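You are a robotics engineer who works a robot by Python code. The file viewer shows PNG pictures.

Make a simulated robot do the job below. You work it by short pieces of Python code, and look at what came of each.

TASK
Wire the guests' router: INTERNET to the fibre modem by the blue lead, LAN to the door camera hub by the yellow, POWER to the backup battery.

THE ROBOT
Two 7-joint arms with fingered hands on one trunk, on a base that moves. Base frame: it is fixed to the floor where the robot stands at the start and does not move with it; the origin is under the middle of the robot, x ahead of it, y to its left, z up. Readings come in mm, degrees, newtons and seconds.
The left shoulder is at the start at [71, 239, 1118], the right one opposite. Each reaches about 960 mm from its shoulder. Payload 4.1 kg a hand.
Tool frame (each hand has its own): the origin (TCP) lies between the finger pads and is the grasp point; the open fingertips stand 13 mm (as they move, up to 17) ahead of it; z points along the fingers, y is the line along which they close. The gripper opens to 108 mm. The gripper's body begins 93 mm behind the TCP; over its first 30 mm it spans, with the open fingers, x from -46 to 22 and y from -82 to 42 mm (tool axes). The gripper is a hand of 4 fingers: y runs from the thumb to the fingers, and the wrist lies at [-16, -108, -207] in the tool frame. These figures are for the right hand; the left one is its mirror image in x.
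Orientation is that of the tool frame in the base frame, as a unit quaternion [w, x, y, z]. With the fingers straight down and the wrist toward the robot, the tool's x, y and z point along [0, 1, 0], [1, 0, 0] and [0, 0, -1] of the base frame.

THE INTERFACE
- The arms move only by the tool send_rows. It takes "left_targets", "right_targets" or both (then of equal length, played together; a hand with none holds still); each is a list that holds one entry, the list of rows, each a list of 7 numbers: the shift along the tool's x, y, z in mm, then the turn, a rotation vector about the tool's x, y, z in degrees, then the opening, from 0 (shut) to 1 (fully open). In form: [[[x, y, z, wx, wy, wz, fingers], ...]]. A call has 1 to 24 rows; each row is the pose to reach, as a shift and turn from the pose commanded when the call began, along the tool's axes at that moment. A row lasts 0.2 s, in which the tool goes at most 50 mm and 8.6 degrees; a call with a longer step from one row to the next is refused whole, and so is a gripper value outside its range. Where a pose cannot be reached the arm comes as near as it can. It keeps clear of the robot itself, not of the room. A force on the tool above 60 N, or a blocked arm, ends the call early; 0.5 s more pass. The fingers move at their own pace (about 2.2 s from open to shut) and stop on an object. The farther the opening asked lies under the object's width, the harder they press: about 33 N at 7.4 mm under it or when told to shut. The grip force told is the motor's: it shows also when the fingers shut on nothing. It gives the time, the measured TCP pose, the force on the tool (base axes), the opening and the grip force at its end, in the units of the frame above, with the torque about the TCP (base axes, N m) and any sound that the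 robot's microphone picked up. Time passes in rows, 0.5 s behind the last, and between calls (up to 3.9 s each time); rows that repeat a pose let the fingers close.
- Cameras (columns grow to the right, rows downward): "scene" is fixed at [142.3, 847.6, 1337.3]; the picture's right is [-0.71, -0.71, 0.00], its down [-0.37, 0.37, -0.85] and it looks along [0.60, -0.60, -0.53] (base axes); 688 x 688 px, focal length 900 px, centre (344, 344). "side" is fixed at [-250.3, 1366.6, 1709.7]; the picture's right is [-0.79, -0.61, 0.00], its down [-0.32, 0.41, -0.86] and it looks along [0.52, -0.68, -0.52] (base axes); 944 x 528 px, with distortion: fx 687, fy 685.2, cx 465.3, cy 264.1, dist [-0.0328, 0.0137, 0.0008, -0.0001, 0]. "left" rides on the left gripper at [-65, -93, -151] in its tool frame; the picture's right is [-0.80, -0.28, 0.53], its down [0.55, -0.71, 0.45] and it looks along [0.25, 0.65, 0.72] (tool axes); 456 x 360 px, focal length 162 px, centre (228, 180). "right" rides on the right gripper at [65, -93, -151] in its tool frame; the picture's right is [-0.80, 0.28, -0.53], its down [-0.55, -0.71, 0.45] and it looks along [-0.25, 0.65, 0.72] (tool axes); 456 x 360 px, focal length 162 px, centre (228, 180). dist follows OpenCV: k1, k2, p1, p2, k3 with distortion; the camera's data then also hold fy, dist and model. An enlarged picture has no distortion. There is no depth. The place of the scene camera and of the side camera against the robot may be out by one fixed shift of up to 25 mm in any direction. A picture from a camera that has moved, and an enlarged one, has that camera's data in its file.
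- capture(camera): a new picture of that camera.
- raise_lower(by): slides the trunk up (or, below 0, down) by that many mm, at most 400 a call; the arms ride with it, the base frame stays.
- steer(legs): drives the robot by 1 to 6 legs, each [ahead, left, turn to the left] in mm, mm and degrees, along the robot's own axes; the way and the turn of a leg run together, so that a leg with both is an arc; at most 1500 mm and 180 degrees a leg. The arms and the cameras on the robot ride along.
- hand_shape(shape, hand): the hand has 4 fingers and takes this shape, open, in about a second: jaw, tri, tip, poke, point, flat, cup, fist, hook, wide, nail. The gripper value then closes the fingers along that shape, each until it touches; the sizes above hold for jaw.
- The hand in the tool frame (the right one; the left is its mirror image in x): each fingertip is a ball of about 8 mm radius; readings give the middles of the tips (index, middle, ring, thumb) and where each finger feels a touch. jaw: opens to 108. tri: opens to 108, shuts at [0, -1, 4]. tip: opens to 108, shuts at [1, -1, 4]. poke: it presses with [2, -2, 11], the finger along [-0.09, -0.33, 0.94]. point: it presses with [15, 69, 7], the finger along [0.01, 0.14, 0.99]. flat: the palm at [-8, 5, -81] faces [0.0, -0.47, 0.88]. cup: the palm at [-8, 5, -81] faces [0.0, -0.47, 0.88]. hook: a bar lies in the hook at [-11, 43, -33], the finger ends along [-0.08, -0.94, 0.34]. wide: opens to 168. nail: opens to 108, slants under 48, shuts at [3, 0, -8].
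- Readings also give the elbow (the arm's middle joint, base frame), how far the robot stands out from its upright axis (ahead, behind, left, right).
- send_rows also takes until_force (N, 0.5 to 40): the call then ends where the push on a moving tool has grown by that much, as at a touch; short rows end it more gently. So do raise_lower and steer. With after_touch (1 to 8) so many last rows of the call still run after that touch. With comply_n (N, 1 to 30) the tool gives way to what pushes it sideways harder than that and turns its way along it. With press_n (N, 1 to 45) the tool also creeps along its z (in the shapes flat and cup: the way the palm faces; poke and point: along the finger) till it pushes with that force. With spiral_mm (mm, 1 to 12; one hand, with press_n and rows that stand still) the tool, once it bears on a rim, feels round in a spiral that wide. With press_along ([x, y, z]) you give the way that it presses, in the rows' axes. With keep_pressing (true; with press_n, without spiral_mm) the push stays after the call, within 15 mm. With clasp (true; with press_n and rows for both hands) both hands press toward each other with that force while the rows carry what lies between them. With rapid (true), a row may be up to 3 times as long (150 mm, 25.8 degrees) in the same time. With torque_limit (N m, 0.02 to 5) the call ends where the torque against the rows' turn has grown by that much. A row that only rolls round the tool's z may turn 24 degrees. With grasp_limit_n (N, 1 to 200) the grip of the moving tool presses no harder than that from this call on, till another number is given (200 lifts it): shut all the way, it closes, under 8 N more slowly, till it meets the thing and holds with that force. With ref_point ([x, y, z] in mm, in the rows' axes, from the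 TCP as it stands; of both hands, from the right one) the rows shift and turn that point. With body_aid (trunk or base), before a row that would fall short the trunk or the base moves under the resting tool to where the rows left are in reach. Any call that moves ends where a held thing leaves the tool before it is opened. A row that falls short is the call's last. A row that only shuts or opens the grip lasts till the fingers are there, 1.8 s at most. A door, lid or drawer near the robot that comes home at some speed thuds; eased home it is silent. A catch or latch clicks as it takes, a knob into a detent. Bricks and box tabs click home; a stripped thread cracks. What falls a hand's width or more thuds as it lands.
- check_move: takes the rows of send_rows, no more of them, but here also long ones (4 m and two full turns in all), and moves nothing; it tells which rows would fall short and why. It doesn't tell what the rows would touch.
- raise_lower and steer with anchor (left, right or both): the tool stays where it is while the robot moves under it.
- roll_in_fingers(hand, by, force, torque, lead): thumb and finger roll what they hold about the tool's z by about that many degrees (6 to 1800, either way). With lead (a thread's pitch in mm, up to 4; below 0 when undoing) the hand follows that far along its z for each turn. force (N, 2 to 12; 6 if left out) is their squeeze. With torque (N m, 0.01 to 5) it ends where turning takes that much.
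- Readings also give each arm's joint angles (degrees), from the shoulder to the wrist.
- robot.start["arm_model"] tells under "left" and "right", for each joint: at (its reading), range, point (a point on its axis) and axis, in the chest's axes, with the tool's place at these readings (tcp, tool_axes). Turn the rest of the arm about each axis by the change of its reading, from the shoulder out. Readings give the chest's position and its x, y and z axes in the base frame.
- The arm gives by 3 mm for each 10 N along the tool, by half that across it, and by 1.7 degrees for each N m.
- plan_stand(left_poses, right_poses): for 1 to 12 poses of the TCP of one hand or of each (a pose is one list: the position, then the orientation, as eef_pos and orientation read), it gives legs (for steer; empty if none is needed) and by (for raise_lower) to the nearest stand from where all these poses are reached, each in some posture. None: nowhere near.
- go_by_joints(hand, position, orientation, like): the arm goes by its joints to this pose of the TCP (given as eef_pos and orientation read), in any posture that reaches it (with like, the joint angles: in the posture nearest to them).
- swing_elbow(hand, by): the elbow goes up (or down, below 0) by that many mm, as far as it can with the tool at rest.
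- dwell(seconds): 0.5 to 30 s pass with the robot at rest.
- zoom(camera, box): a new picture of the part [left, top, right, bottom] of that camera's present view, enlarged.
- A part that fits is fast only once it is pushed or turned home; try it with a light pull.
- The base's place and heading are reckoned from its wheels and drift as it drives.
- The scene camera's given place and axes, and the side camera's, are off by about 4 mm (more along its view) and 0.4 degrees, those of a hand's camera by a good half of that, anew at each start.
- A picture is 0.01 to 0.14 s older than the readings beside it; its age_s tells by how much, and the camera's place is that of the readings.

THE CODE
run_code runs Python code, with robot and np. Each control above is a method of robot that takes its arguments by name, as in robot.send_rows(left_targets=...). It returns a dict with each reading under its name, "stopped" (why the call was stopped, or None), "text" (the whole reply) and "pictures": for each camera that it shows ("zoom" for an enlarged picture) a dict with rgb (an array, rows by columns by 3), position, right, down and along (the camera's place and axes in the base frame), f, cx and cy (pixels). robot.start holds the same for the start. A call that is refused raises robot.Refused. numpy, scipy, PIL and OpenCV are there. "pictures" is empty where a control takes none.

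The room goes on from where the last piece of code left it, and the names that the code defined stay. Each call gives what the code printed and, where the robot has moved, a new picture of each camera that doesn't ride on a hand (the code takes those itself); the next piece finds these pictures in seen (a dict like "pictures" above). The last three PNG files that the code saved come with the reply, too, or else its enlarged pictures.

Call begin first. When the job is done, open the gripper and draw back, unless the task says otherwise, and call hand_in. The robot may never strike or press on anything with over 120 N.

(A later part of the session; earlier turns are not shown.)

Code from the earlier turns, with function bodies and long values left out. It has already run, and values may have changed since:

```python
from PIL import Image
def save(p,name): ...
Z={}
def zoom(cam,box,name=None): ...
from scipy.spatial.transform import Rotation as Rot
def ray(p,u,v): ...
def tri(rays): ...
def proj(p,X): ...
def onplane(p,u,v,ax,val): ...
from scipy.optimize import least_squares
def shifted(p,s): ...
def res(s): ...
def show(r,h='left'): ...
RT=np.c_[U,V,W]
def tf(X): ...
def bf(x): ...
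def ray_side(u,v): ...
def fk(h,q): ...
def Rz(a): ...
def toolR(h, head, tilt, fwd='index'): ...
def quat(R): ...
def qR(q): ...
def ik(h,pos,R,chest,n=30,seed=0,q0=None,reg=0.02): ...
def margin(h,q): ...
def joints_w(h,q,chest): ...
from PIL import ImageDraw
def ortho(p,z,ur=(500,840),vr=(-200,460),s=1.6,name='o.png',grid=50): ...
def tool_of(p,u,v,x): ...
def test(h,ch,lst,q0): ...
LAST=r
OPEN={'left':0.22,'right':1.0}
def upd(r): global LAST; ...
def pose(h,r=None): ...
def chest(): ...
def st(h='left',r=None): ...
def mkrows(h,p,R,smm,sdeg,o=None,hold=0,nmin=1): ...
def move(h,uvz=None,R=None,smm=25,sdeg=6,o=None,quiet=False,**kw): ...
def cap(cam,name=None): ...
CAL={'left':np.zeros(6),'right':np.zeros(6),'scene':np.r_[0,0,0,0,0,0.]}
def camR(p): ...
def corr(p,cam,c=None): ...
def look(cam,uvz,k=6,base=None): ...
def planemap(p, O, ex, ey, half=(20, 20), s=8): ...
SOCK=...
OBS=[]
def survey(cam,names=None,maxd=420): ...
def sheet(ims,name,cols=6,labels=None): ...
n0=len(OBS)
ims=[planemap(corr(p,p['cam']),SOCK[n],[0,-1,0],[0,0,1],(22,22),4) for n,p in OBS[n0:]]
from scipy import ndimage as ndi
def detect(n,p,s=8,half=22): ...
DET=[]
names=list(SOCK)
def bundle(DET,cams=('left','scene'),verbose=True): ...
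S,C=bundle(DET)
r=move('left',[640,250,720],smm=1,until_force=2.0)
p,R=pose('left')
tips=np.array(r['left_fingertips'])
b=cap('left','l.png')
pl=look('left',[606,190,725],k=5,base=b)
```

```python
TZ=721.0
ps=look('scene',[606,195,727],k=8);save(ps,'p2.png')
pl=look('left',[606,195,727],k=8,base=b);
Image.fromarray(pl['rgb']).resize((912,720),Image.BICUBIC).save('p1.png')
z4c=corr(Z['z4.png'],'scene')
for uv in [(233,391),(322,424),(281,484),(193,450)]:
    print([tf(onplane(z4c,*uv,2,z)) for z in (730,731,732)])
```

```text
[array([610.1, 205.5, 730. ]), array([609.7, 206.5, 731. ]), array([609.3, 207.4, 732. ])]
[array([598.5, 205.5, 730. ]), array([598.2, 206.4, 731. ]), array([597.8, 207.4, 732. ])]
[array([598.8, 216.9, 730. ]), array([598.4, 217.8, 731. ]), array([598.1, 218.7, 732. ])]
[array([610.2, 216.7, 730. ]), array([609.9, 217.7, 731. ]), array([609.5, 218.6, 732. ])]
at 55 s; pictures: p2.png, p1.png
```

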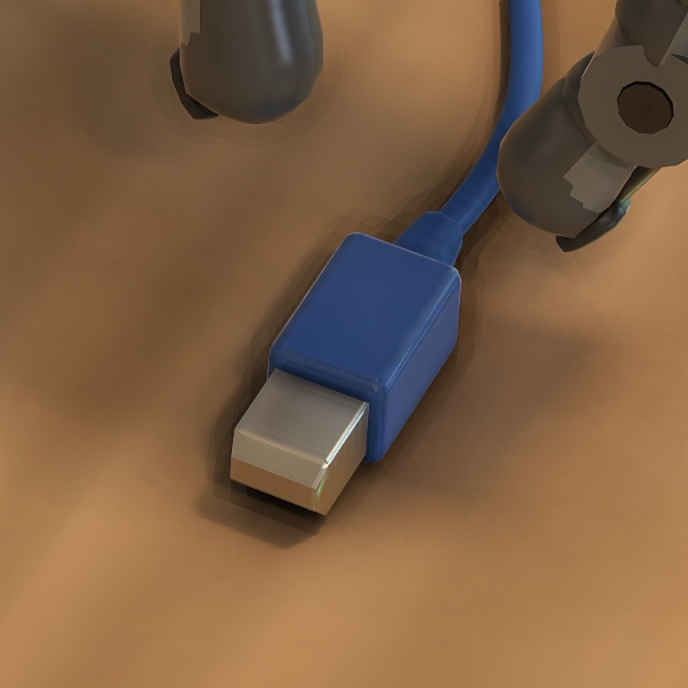

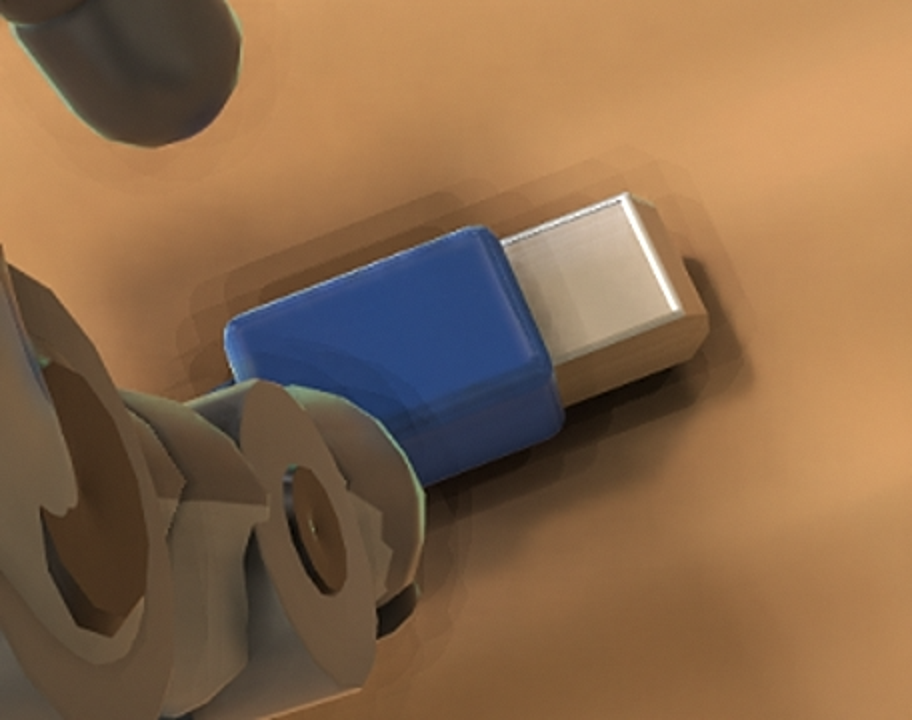

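```python
psc=corr(ps,'scene');plc=corr(pl,'left')
for a,c in [((276,370),(556,366)),((369,403),(503,241)),((327,466),(628,193)),((234,431),(682,315))]:
    x,e=tri([ray(psc,*a),ray(plc,c[0]/2,c[1]/2)]);print(tf(x),e)
# plug frame: origin at middle of the body's front face, x toward the tip
def boxe(x0,x1,hy,hz):
    c=[(x,y,z) for x in(x0,x1) for y in(-hy,hy) for z in(-hz,hz)]
    return [(np.array(a,float),np.array(b,float)) for i,a in enumerate(c) for b in c[i+1:] if sum(p!=q for p,q in zip(a,b))==1]
def circ(x,r,n=16):
    P=[np.array([x,r*np.cos(t),r*np.sin(t)]) for t in np.linspace(0,2*np.pi,n+1)];return list(zip(P[:-1],P[1:]))
MODEL={'data':boxe(-23,0,7,6)+boxe(0,11.5,5.85,4)+boxe(13,13.01,5.85,2.2)}
def plugR(head,pitch=0,roll=0): return Rot.from_euler('ZYX',[head,-pitch,roll],degrees=True).as_matrix()
def overlay(p,kind,O,Rp,size=688,col=(255,0,0),extra=()):
    q=corr(p,p['cam']);im=Image.fromarray(np.asarray(p['rgb']).astype(np.uint8));k=size/im.size[1]
    im=im.resize((int(im.size[0]*k),size),Image.BICUBIC);d=ImageDraw.Draw(im,'RGBA')
    for a,b in MODEL[kind]:
        A=proj(q,bf(O+Rp@a))*k;B=proj(q,bf(O+Rp@b))*k;d.line([*A,*B],fill=col+(170,))
    for a,b in extra:
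        A=proj(q,bf(a))*k;B=proj(q,bf(b))*k;d.line([*A,*B],fill=(0,255,0,200))
    return np.asarray(im)
O=np.array([604,206.3,727]);Rp=plugR(90)
sheet([overlay(ps,'data',O,Rp,600),overlay(pl,'data',O,Rp,600)],'ov.png')
```

```text
[610.9 202.6 727.3] [0.4, 0.4]
[599.3 202.8 727.6] [0.3, 0.3]
[599.4 213.8 727.3] [0.4, 0.4]
[610.9 213.5 727.1] [0.6, 0.6]
at 55 s; pictures: ov.png
```

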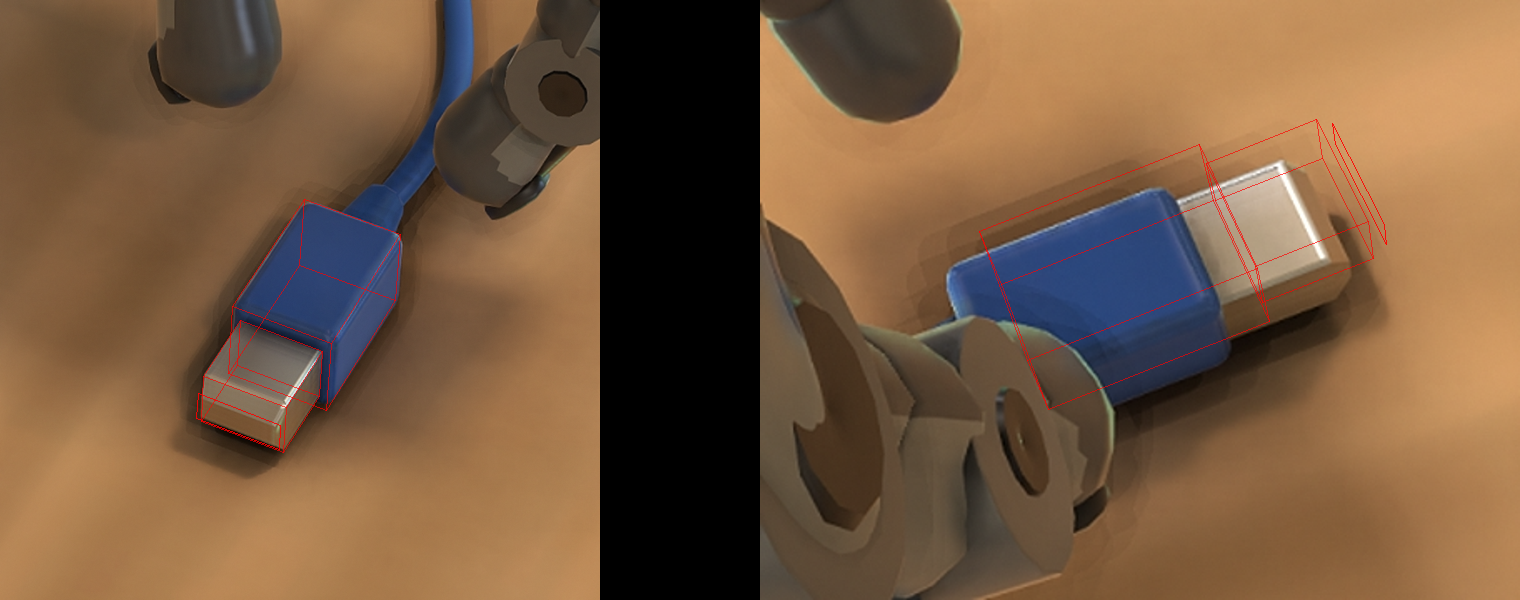

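```python
def tips_w(h='left'):
    p,R=pose(h);return [tf(p+R@np.array(t)) for t in LAST[h+'_fingertips']]
T_=tips_w();print(T_)
x,e=tri([ray(psc,560,178),ray(plc,160/2,68/2)]);print('index',tf(x),e)
def ballov(p,pts,r=8,size=600):
    q=corr(p,p['cam']);im=Image.fromarray(np.asarray(p['rgb']).astype(np.uint8));k=size/im.size[1]
    im=im.resize((int(im.size[0]*k),size),Image.BICUBIC);d=ImageDraw.Draw(im)
    for X in pts:
        c=proj(q,bf(X))*k;rr=r*q['f']*k/((bf(X)-q['position'])@q['along']);d.ellipse([c[0]-rr,c[1]-rr,c[0]+rr,c[1]+rr],outline=(255,0,0))
    return np.asarray(im)
a=look('scene',(T_[0]+T_[3])/2,k=6);c=look('left',(T_[0]+T_[3])/2,k=4)
sheet([ballov(a,T_),ballov(c,T_)],'ov.png')
```

```text
[array([586.7, 180.3, 754.5]), array([609.5, 152.9, 803.4]), array([613.1, 133.4, 805.8]), array([624.8, 178.6, 755.3])]
index [586.3 182.  750.7] [0.0, 0.0]
at 55 s; pictures: ov.png
```

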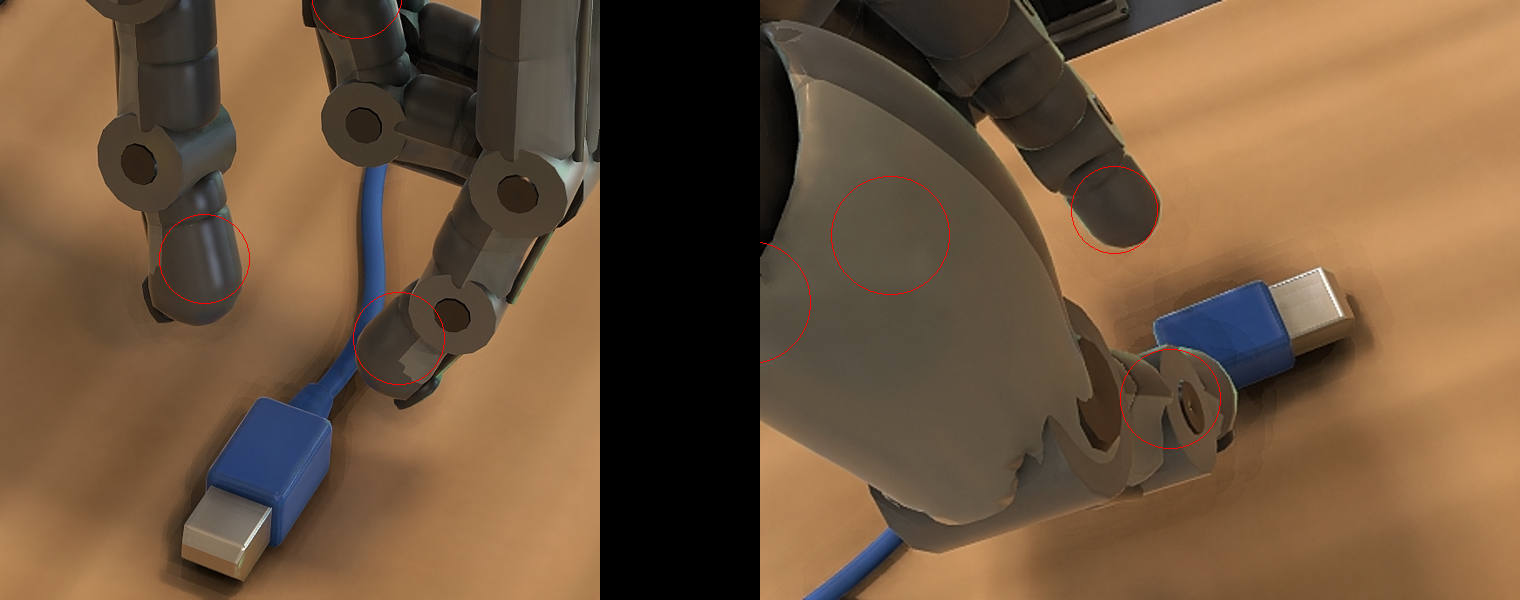

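```python
TZ=717.3
def fine(h,uvz,R=None,tol=0.5,n=3,smm=10,**kw):
    R=pose(h)[1] if R is None else R
    for i in range(n):
        r=move(h,uvz,R,smm=smm,quiet=True,**kw)
        p,R1=pose(h);e=tf(p)-uvz
        if r['stopped'] or (np.linalg.norm(e)<tol and Rot.from_matrix(R1.T@R).magnitude()<0.006): break
    st(h);print('    iters',i+1,'err',e,'rot',np.round(tf(Rot.from_matrix(R1@R.T).as_rotvec(degrees=True)),2).tolist());return r
Rg=toolR('left',90,20)
fine('left',np.array([604.8,186.4,748]),Rg,o=0.24)
fine('left',np.array([604.8,186.4,739]),Rg,until_force=3)
def down(h,d,f=1.5,smm=0.6):
    p,R=pose(h);v=R.T@np.array([0,0,-1.]);n=min(24,int(np.ceil(d/smm)))
    r=upd(robot.send_rows(**{h+'_targets':[[[*map(float,v*d*k/n),0,0,0,OPEN[h]] for k in range(1,n+1)]]},until_force=f));st(h);print('   touch',r.get(h+'_touch'));return r
down('left',10)
T_=tips_w();print(T_)
a=look('scene',[605,195,727],k=8);c=look('left',[605,195,727],k=6)
sheet([ballov(a,T_),ballov(c,T_)],'ov.png')
```

```text
left t 56.9 uvz [604.5 187.6 747.2] F [ 0.4 -0.7 -0.8] M [0.04, -0.01, 0.02] w 24.5 g 0.0 q [80, 26, -100, 75, -65, 94, 66] elb [ 602.  388. 1076.] stop None
    iters 3 err [-0.3  1.2 -0.8] rot [0.05, -0.31, 0.22]
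left t 58.9 uvz [604.8 187.4 738.9] F [ 0.1 -0.1 -0.1] M [-0.03, 0.01, 0.05] w 24.5 g 0.1 q [79, 26, -100, 73, -65, 94, 65] elb [ 601.  387. 1071.] stop None
    iters 3 err [ 0.   1.  -0.1] rot [0.16, -0.09, 0.26]
left t 61.8 uvz [606.5 187.4 733.4] F [0.  0.1 0.6] M [-0.02, -0.0, 0.01] w 25.6 g 0.0 q [79, 26, -100, 73, -65, 94, 64] elb [ 601.  382. 1066.] stop stopped in row 12 (left hand): the force on the tool changed by as much as was asked; the commanded pose now lies on the row's line, as far along as the tool got
   touch None
[array([586.6, 188.3, 729.1]), array([610.7, 161.2, 778.1]), array([614.4, 141.7, 780.4]), array([628.1, 187.6, 730.7])]
at 62 s; pictures: scene, side, ov.png
```

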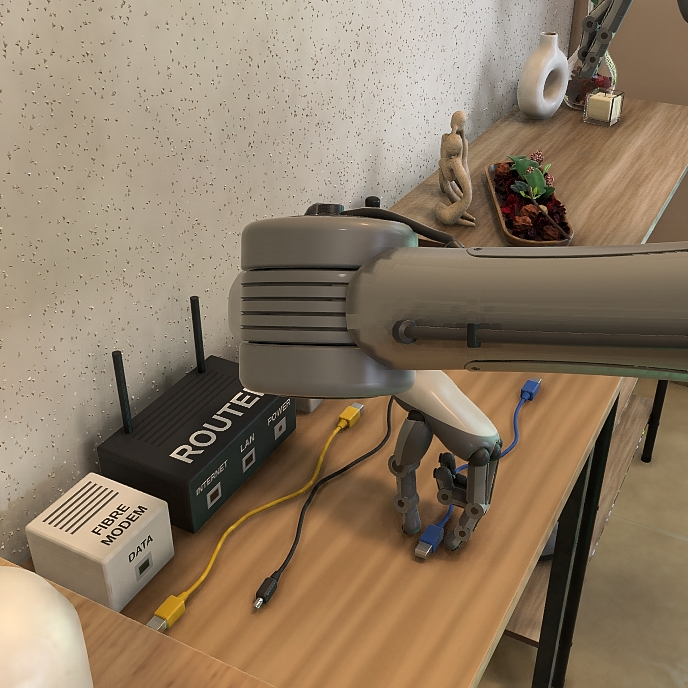

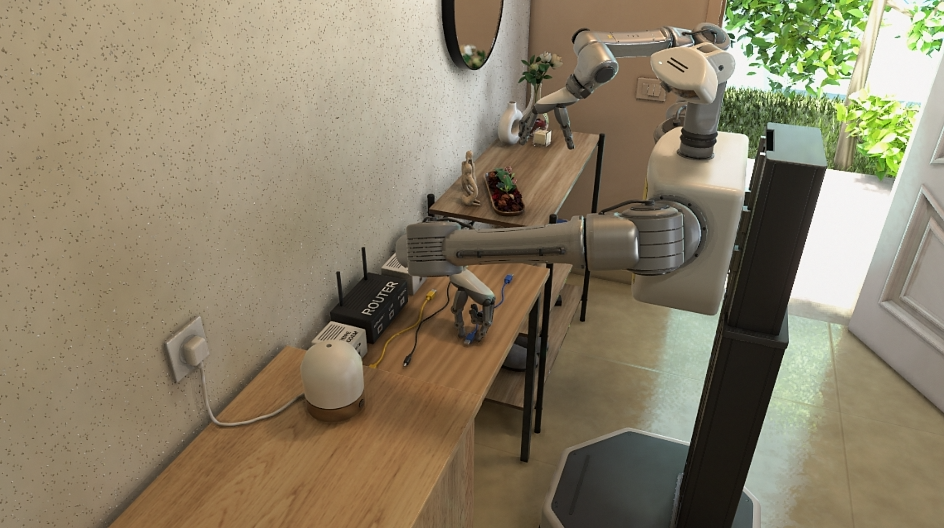

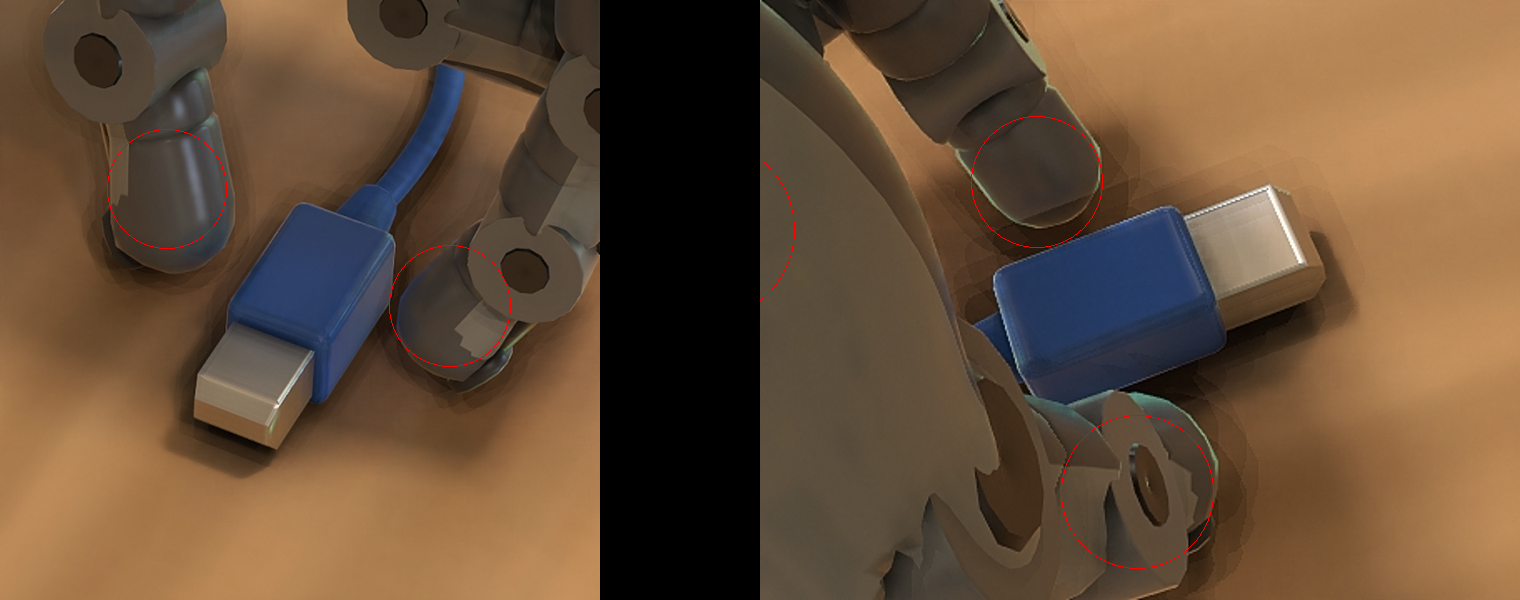

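```python
def rel(h,d=(0,0,0),w=(0,0,0),n=1,hold=0,o=None,quiet=False,**kw):
    # shift d and turn w given in table axes
    p,R=pose(h);dd=R.T@bf(d);ww=R.T@bf(w)
    if o is not None: OPEN[h]=o
    rows=[[*map(float,dd*k/n),*map(float,ww*k/n),float(OPEN[h])] for k in range(1,n+1)];rows+=[rows[-1]]*hold
    r=upd(robot.send_rows(**{h+'_targets':[rows]},**kw))
    if not quiet: st(h);print('   touch',r.get(h+'_touch'),[l for l in r['text'].split('\n') if not l.startswith(('left_','right_','clock','trunk','robot x','stands','chest'))])
    return r
rel('left',(-1.5,0,0))
r=rel('left',o=0,hold=3,grasp_limit_n=10)
print(LAST['left_fingertips']);T_=tips_w();print(T_)
a=look('scene',[605,195,727],k=8);c=look('left',[605,195,727],k=6)
sheet([ballov(a,T_),ballov(c,T_)],'ov.png')
```

```text
left t 62.4 uvz [605.4 186.8 733.7] F [0.6 0.5 1.6] M [-0.01, -0.06, -0.03] w 25.3 g 0.0 q [79, 26, -100, 73, -65, 94, 65] elb [ 599.  382. 1065.] stop None
   touch [None, None, None, [7.3, -24.5, 12.2]] ["left joints allow a turn about the tool's z of: [300.0, -90.0]"]
left t 64.2 uvz [604.7 186.7 734.2] F [-0.3 -0.6  0.6] M [0.02, 0.0, 0.0] w 13.6 g 4.3 q [79, 26, -100, 73, -65, 94, 65] elb [ 599.  382. 1065.] stop None
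   touch [[-1.0, 8.3, 2.8], None, None, [-0.5, -8.3, 2.9]] ["left joints allow a turn about the tool's z of: [300.0, -90.0]"]
[[-1.2, 13.5, 4.4], [9.1, -3.2, -58.4], [26.4, -6.7, -68.1], [0.3, -14.2, 3.1]]
[array([591.2, 189.3, 730.5]), array([608.1, 158.1, 785.9]), array([611.7, 138.5, 789. ]), array([618.9, 187.6, 731.2])]
at 64 s; pictures: scene, side, ov.png
```

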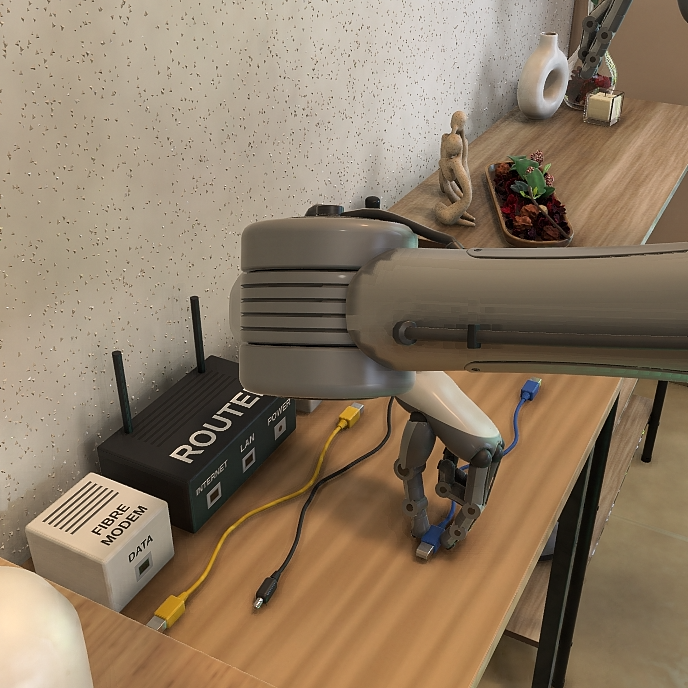

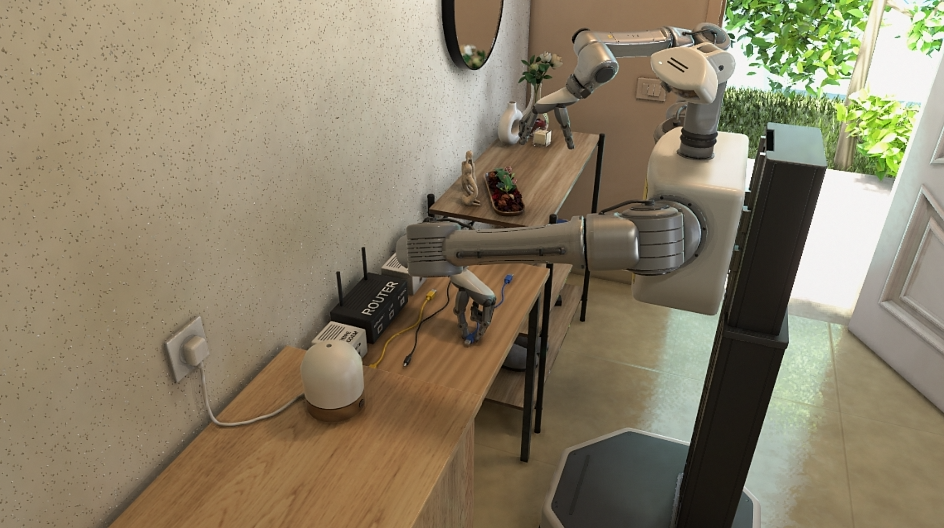

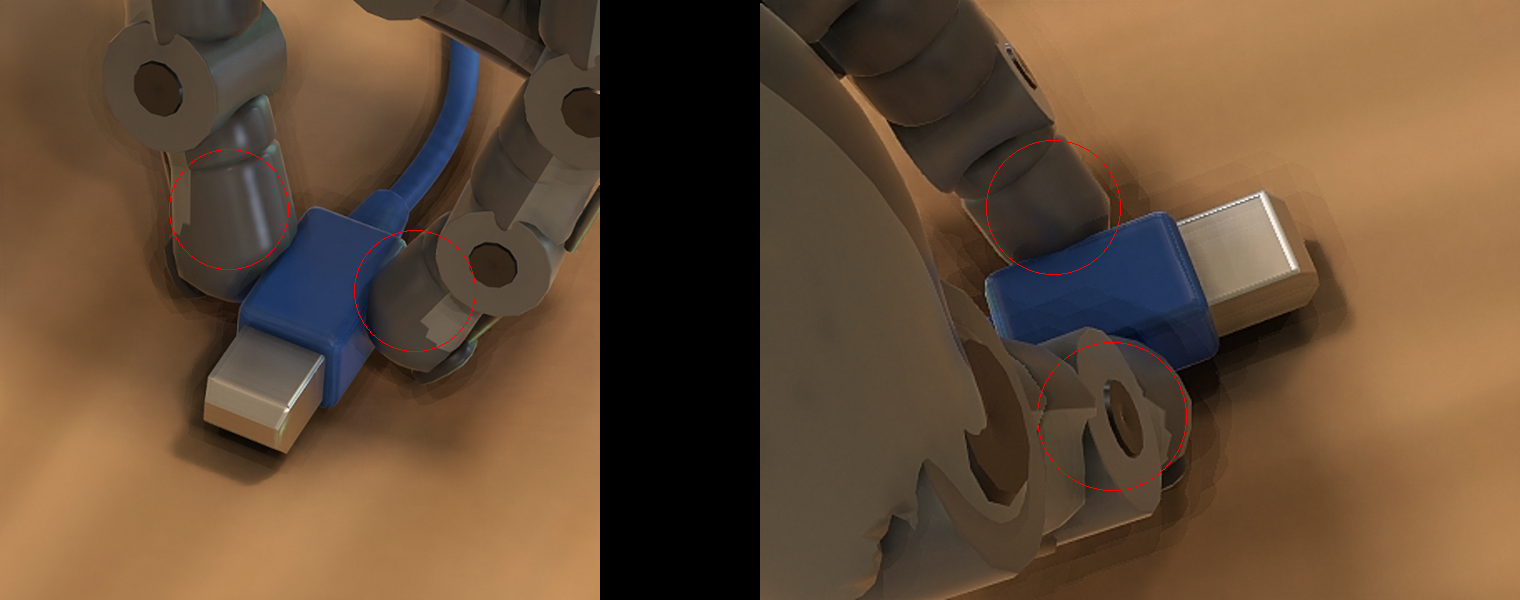

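```python
r=rel('left',o=0,hold=4,grasp_limit_n=20)
r=rel('left',(0,0,16),n=4,hold=1)
print(LAST['left_fingertips']);T_=tips_w();print(T_)
a=look('scene',[605,195,742],k=8);c=look('left',[605,195,742],k=6)
O=np.array([604.9,202.7,723.3+tf(pose('left')[0])[2]-734.2]);Rp=plugR(90)
sheet([overlay(a,'data',O,Rp,600),overlay(c,'data',O,Rp,600)],'ov.png')
```

```text
left t 65.7 uvz [604.7 186.6 734.3] F [ 0.4  0.4 -0.3] M [0.0, -0.02, -0.03] w 13.4 g 8.8 q [79, 26, -100, 73, -65, 94, 65] elb [ 599.  382. 1065.] stop None
   touch [[-0.4, 7.8, 4.3], None, None, [0.2, -7.1, 3.4]] ["left joints allow a turn about the tool's z of: [300.0, -90.0]"]
left t 66.9 uvz [603.3 187.1 750.1] F [-0.9  0.2 -0.3] M [0.01, 0.01, 0.01] w 13.4 g 9.2 q [80, 27, -99, 75, -64, 94, 66] elb [ 601.  387. 1076.] stop None
   touch [[-0.7, 8.3, 4.0], None, None, [-0.4, -7.3, 3.4]] ["left joints allow a turn about the tool's z of: [260.0, -90.0]"]
[[-1.2, 13.5, 4.4], [8.8, -1.8, -62.9], [26.9, -5.0, -70.7], [0.2, -12.3, 2.9]]
[array([589.8, 189.7, 746.4]), array([605.1, 157.3, 806.2]), array([608.3, 137.6, 807.3]), array([615.6, 187.9, 747.3])]
at 67 s; pictures: scene, side, ov.png
```

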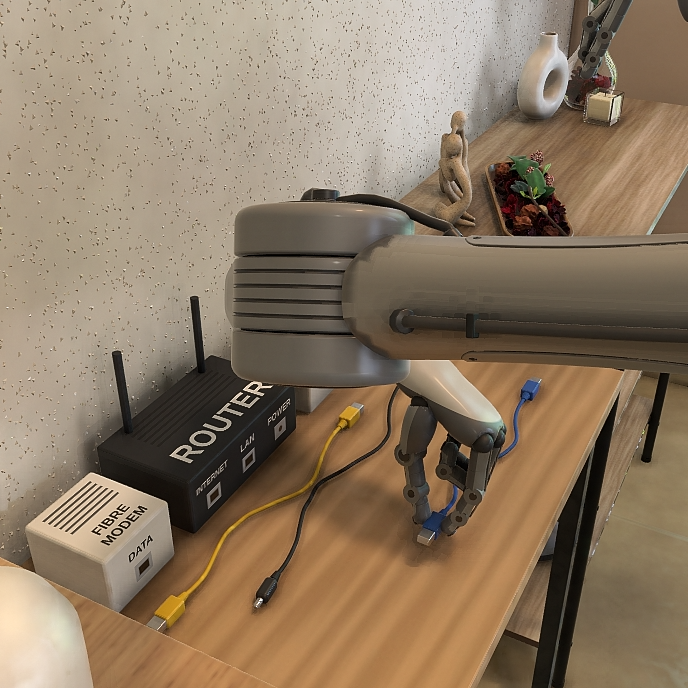

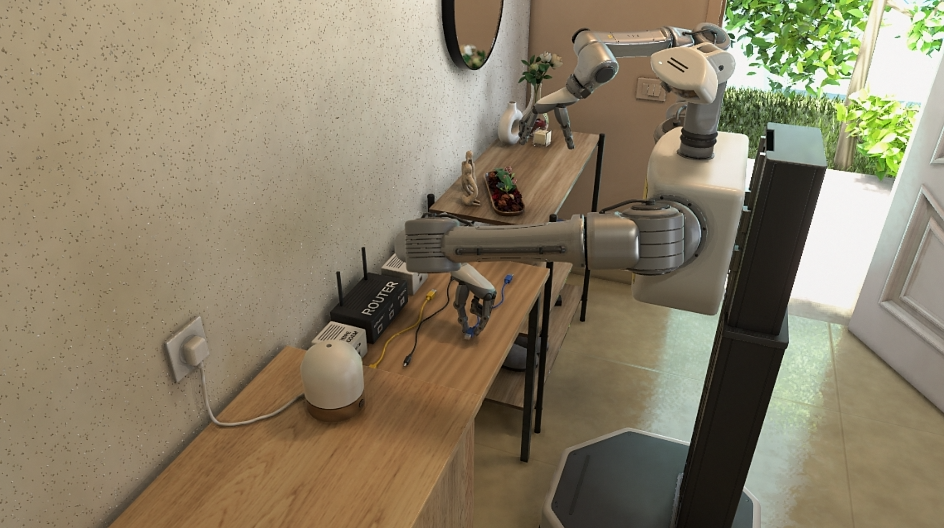

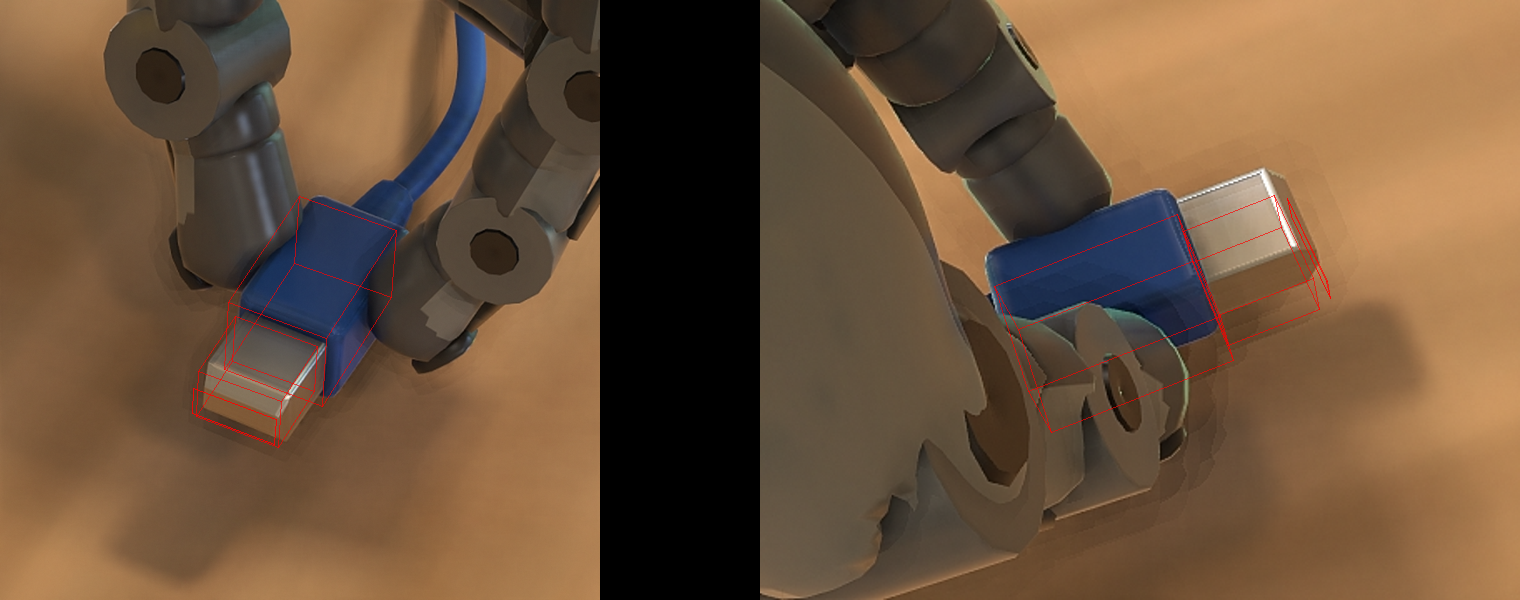

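```python
r=rel('left',o=0,hold=4,grasp_limit_n=200)
print(LAST['left_fingertips'])
a=look('scene',[603,197,740],k=10);c=look('left',[603,197,740],k=9)
def big(p,name,size=720):
    im=Image.fromarray(np.asarray(p['rgb']).astype(np.uint8));k=size/im.size[1]
    im.resize((int(round(im.size[0]*k)),size),Image.BICUBIC).save(name);return k
save(a,'p2.png');big(c,'p1.png')
POSE_A=pose('left')
```

```text
left t 68.6 uvz [603.4 187.  749.8] F [ 0.2  0.3 -0.6] M [-0.03, -0.02, -0.01] w 11.7 g 14.7 q [80, 27, -100, 75, -64, 94, 66] elb [ 601.  387. 1076.] stop None
   touch [[-1.3, 7.9, 3.9], None, None, [-0.2, -7.3, 3.1]] ["left joints allow a turn about the tool's z of: [260.0, -90.0]"]
[[-1.2, 13.5, 4.4], [8.8, -1.8, -62.9], [26.9, -5.0, -70.7], [0.2, -12.3, 2.9]]
at 69 s; pictures: scene, side, p2.png, p1.png
```

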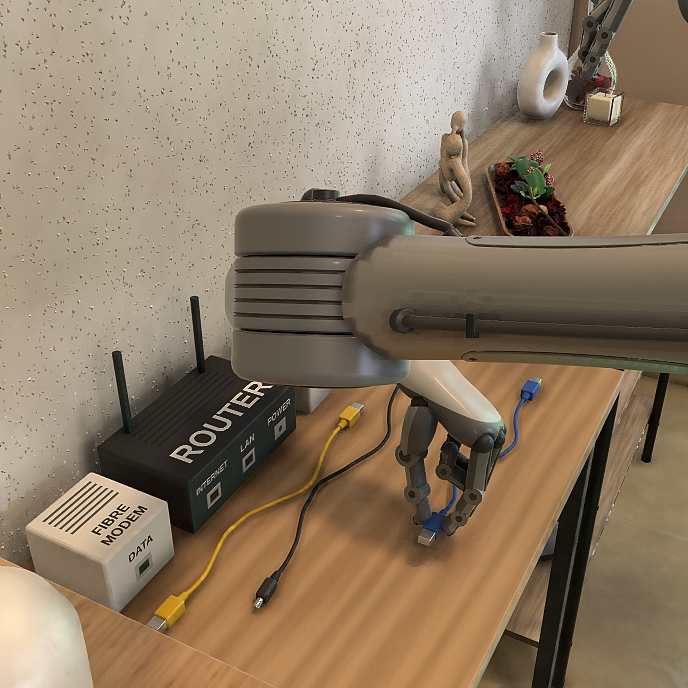

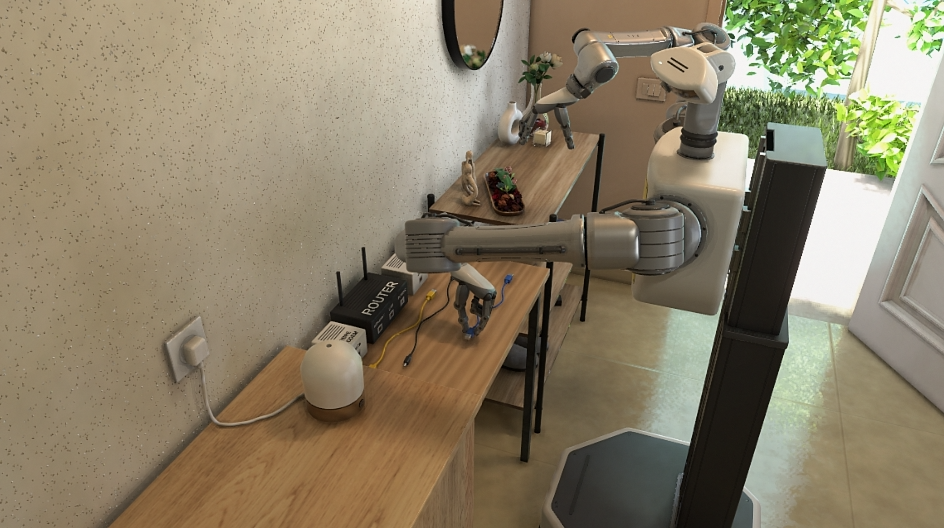

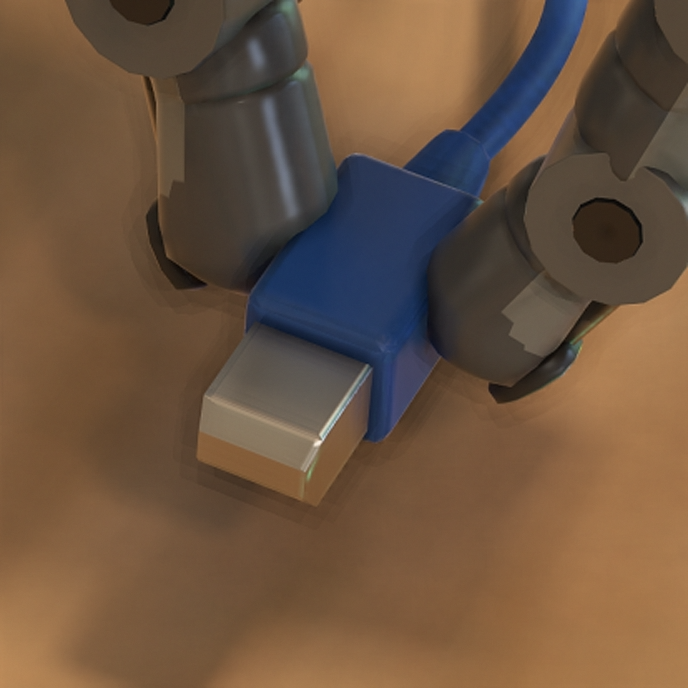

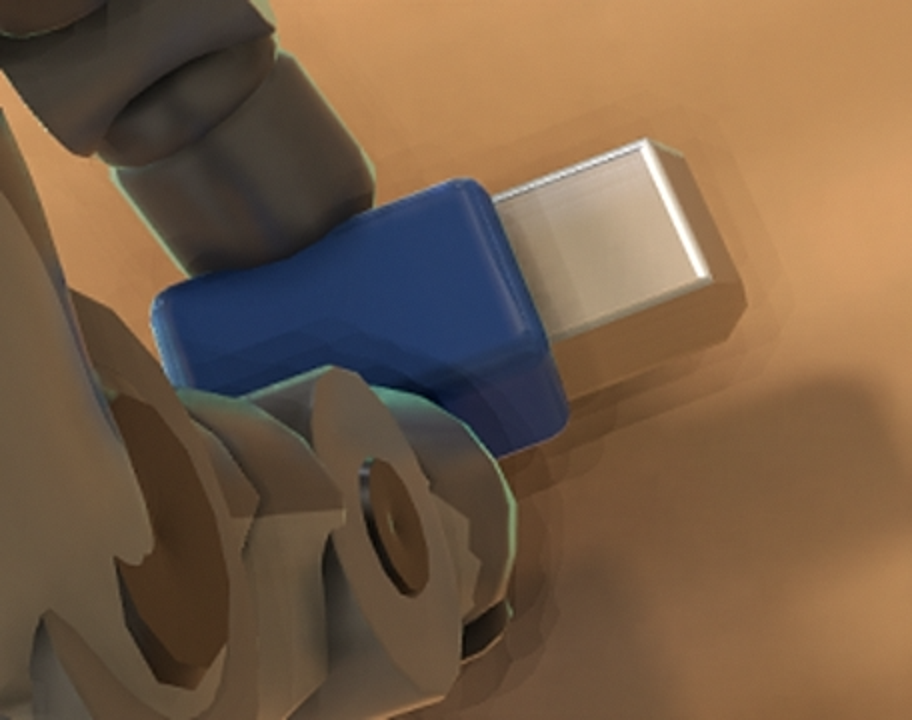

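```python
NP={'rl':(0,5.8,4),'rr':(0,-5.8,4),'fl':(11,5.8,4),'fr':(11,-5.8,4),'bl':(-23,7,6),'br':(-23,-7,6)}
def fitplug(obs,O0,ang0,prior=None,verbose=True):
    # obs: list of (picture, scale, {key or xyz:(u,v)})
    def f(x):
        Rp=plugR(*x[3:]);o=[]
        for p,k,d in obs:
            q=corr(p,p['cam'])
            for key,uv in d.items():
                X=bf(x[:3]+Rp@np.array(NP.get(key,key),float))
                o+=list((proj(q,X)-np.array(uv)/k)/q['f']*((X-q['position'])@q['along'])/(0.3 if key in('bl','br') else 0.2))
        if prior is not None: o+=list((x-np.r_[O0,ang0])/np.array(prior))
        return np.array(o)
    o=least_squares(f,np.r_[O0,ang0]);sd=np.sqrt(np.diag(np.linalg.inv(o.jac.T@o.jac)))
    if verbose: print('O',o.x[:3],'head,pitch,roll',o.x[3:],'sd',sd,'res',o.fun)
    return o.x[:3],o.x[3:]
fitplug([(ps,1,dict(rr=(276,370),rl=(369,403),fl=(327,466),fr=(234,431),br=(350,230),bl=(464,268))),(pl,2,dict(rl=(503,241),fl=(628,193),fr=(682,315),rr=(556,366),bl=(220,323)))],[605,203,723],[90,0,0])
O,ang=fitplug([(a,1,dict(rr=(260,322),rl=(372,366),fl=(320,439),fr=(205,395),br=(349,151),bl=(484,200))),(c,2,dict(rl=(493,199),fl=(647,138),fr=(712,283),rr=(552,345),bl=(145,299)))],[605,203,740],[90,0,0])
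MODEL['data']=boxe(-23,0,7,6)+boxe(0,11,5.8,4)+boxe(13,13.01,5.8,2.2)
sheet([overlay(a,'data',O,plugR(*ang),600),overlay(c,'data',O,plugR(*ang),600)],'ov.png')
def inhand(O,ang,P):
    p,R=P;return R.T@(bf(O)-p),R.T@RT@plugR(*ang)
G=inhand(O,ang,POSE_A);print(G[0])
```

```text
O [605.  202.6 723.4] head,pitch,roll [89.5 -0.6  1.2] sd [0.1 0.1 0.1 0.3 0.5 1.1] res [ 2.  -0.8  1.6 -0.5  2.7 -1.3  2.7 -0.8  1.1 -0.4 -0.4 -0.2  0.8  1.1
  1.   1.1  3.   1.7  1.5  1.2  3.5 -0.4]
O [602.3 203.5 741.4] head,pitch,roll [89.8  0.8  0.1] sd [0.1 0.1 0.1 0.3 0.5 1. ] res [ 0.7 -1.3  3.  -1.9  4.2 -1.1  2.8 -0.9  1.1 -0.6  2.4 -0.5  1.8  1.4
  2.2  1.3  3.2  1.6  2.7  2.1  3.5  0.7]
[-12.6   1.   13.5]
at 69 s; pictures: ov.png
```

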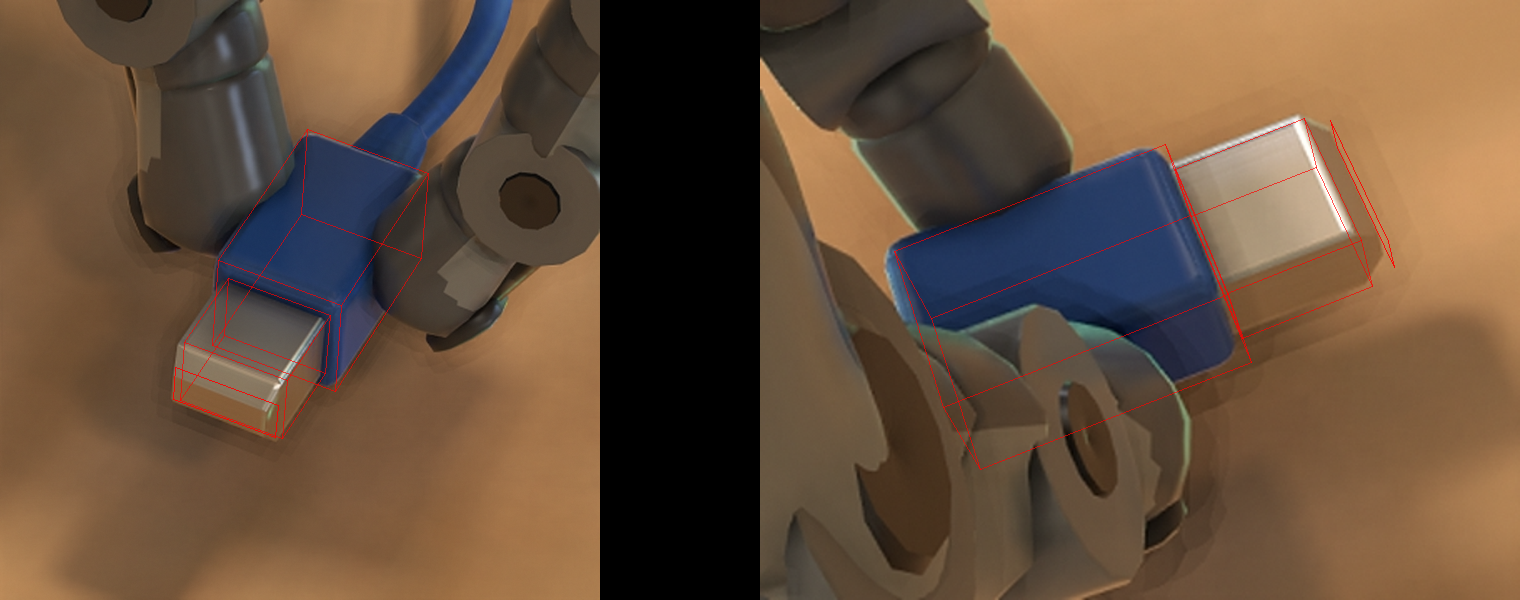

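```python
def tcp_for(G,O,ang):
    R=RT@plugR(*ang)@G[1].T;return tf(bf(O)-R@G[0]),R
def plugnow(h,G):
    p,R=pose(h);O=tf(p+R@G[0]);e=Rot.from_matrix(RT.T@R@G[1]).as_euler('ZYX',degrees=True);return O,np.array([e[0],-e[1],e[2]])
move('left',*tcp_for(G,[610,250,755],[90,0,0]),smm=10)
move('left',*tcp_for(G,[640,355,760],[60,0,0]),smm=12,sdeg=4)
move('left',*tcp_for(G,[720,359,765],[10,0,0]),smm=10,sdeg=4)
c2=look('left',plugnow('left',G)[0],k=6)
O,ang=plugnow('left',G);sheet([overlay(c2,'data',O,plugR(*ang),600)],'ov.png')
```

```text
left t 70.1 uvz [611.3 233.6 764.1] F [-0.4  0.4  0.5] M [-0.01, 0.0, 0.01] w 12.3 g 14.8 q [80, 33, -100, 79, -65, 95, 63] elb [ 597.  428. 1090.] stop None
    err 0.6 mm 0.4 deg
left t 72.7 uvz [632.7 339.1 768.3] F [-0.9 -0.2  0.9] M [0.03, -0.01, 0.0] w 12.3 g 14.6 q [83, 43, -104, 90, -82, 98, 38] elb [ 585.  482. 1132.] stop None
    err 1.2 mm 0.4 deg
left t 75.9 uvz [704.6 355.8 773.8] F [ 0.7 -0.  -0.5] M [-0.04, -0.02, -0.03] w 12.3 g 14.2 q [90, 45, -111, 100, -108, 90, 4] elb [ 577.  485. 1177.] stop None
    err 1.0 mm 0.4 deg
at 76 s; pictures: scene, side, ov.png
```

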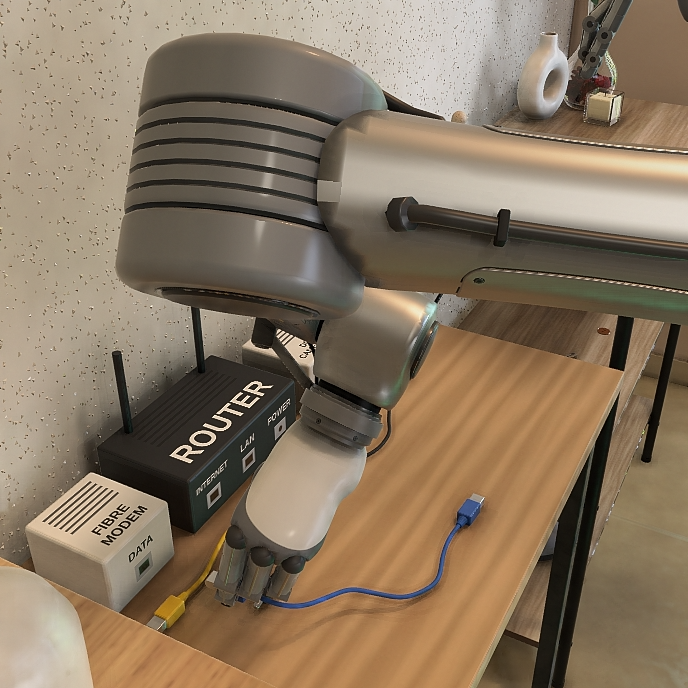

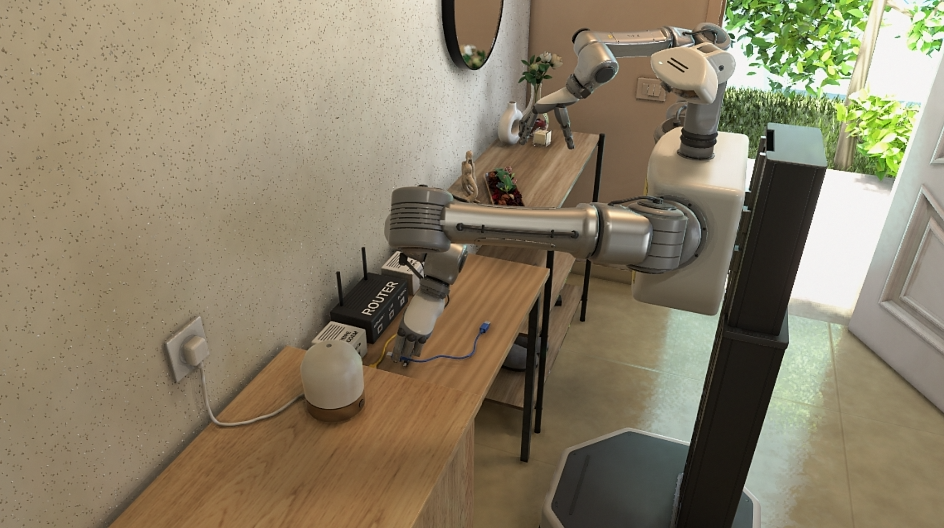

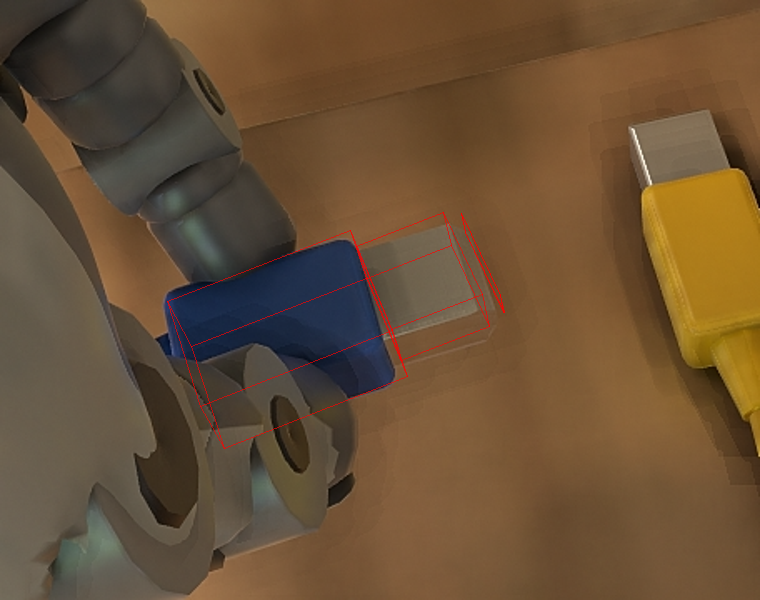

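```python
s_=SOCK['modem']
move('left',*tcp_for(G,[765,s_[1],748],[0,0,0]),smm=8,sdeg=4)
fine('left',*tcp_for(G,s_-[21,0,0],[0,0,0]),smm=5,until_force=4)
def sockedges(n,S=None):
    s=SOCK[n] if S is None else S
    if n in('power','bat'): P=[s+[0,3.3*np.cos(t),3.3*np.sin(t)] for t in np.linspace(0,2*np.pi,17)]
    else: P=[s+[0,y,z] for y,z in[(-6.6,-4.6),(6.6,-4.6),(6.6,4.6),(-6.6,4.6),(-6.6,-4.6)]]
    return list(zip(P[:-1],P[1:]))
O,ang=plugnow('left',G);print(O,ang)
a=look('scene',O+[8,0,0],k=10);c=look('left',O+[5,0,0],k=8);POSE_A=pose('left')
save(a,'p2.png');big(c,'p1.png')
sheet([overlay(a,'data',O,plugR(*ang),600,extra=sockedges('modem')),overlay(c,'data',O,plugR(*ang),600,extra=sockedges('modem'))],'ov.png')
```

```text
left t 77.7 uvz [749.6 357.6 757.1] F [ 0.4 -0.2 -0.8] M [0.01, -0.0, -0.01] w 12.3 g 14.5 q [90, 44, -112, 95, -114, 83, -6] elb [ 581.  483. 1176.] stop None
    err 1.1 mm 0.1 deg
left t 80.5 uvz [767.6 357.8 748. ] F [ 0.   0.5 -0.6] M [0.0, -0.02, 0.01] w 12.2 g 14.7 q [89, 43, -112, 91, -114, 82, -10] elb [ 585.  472. 1168.] stop None
    iters 3 err [ 0.5  0.1 -1.4] rot [0.38, 0.29, -0.57]
[784.  358.8 739.3] [-0.6 -0.3  0.4]
at 81 s; pictures: scene, side, p2.png, p1.png, ov.png
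```

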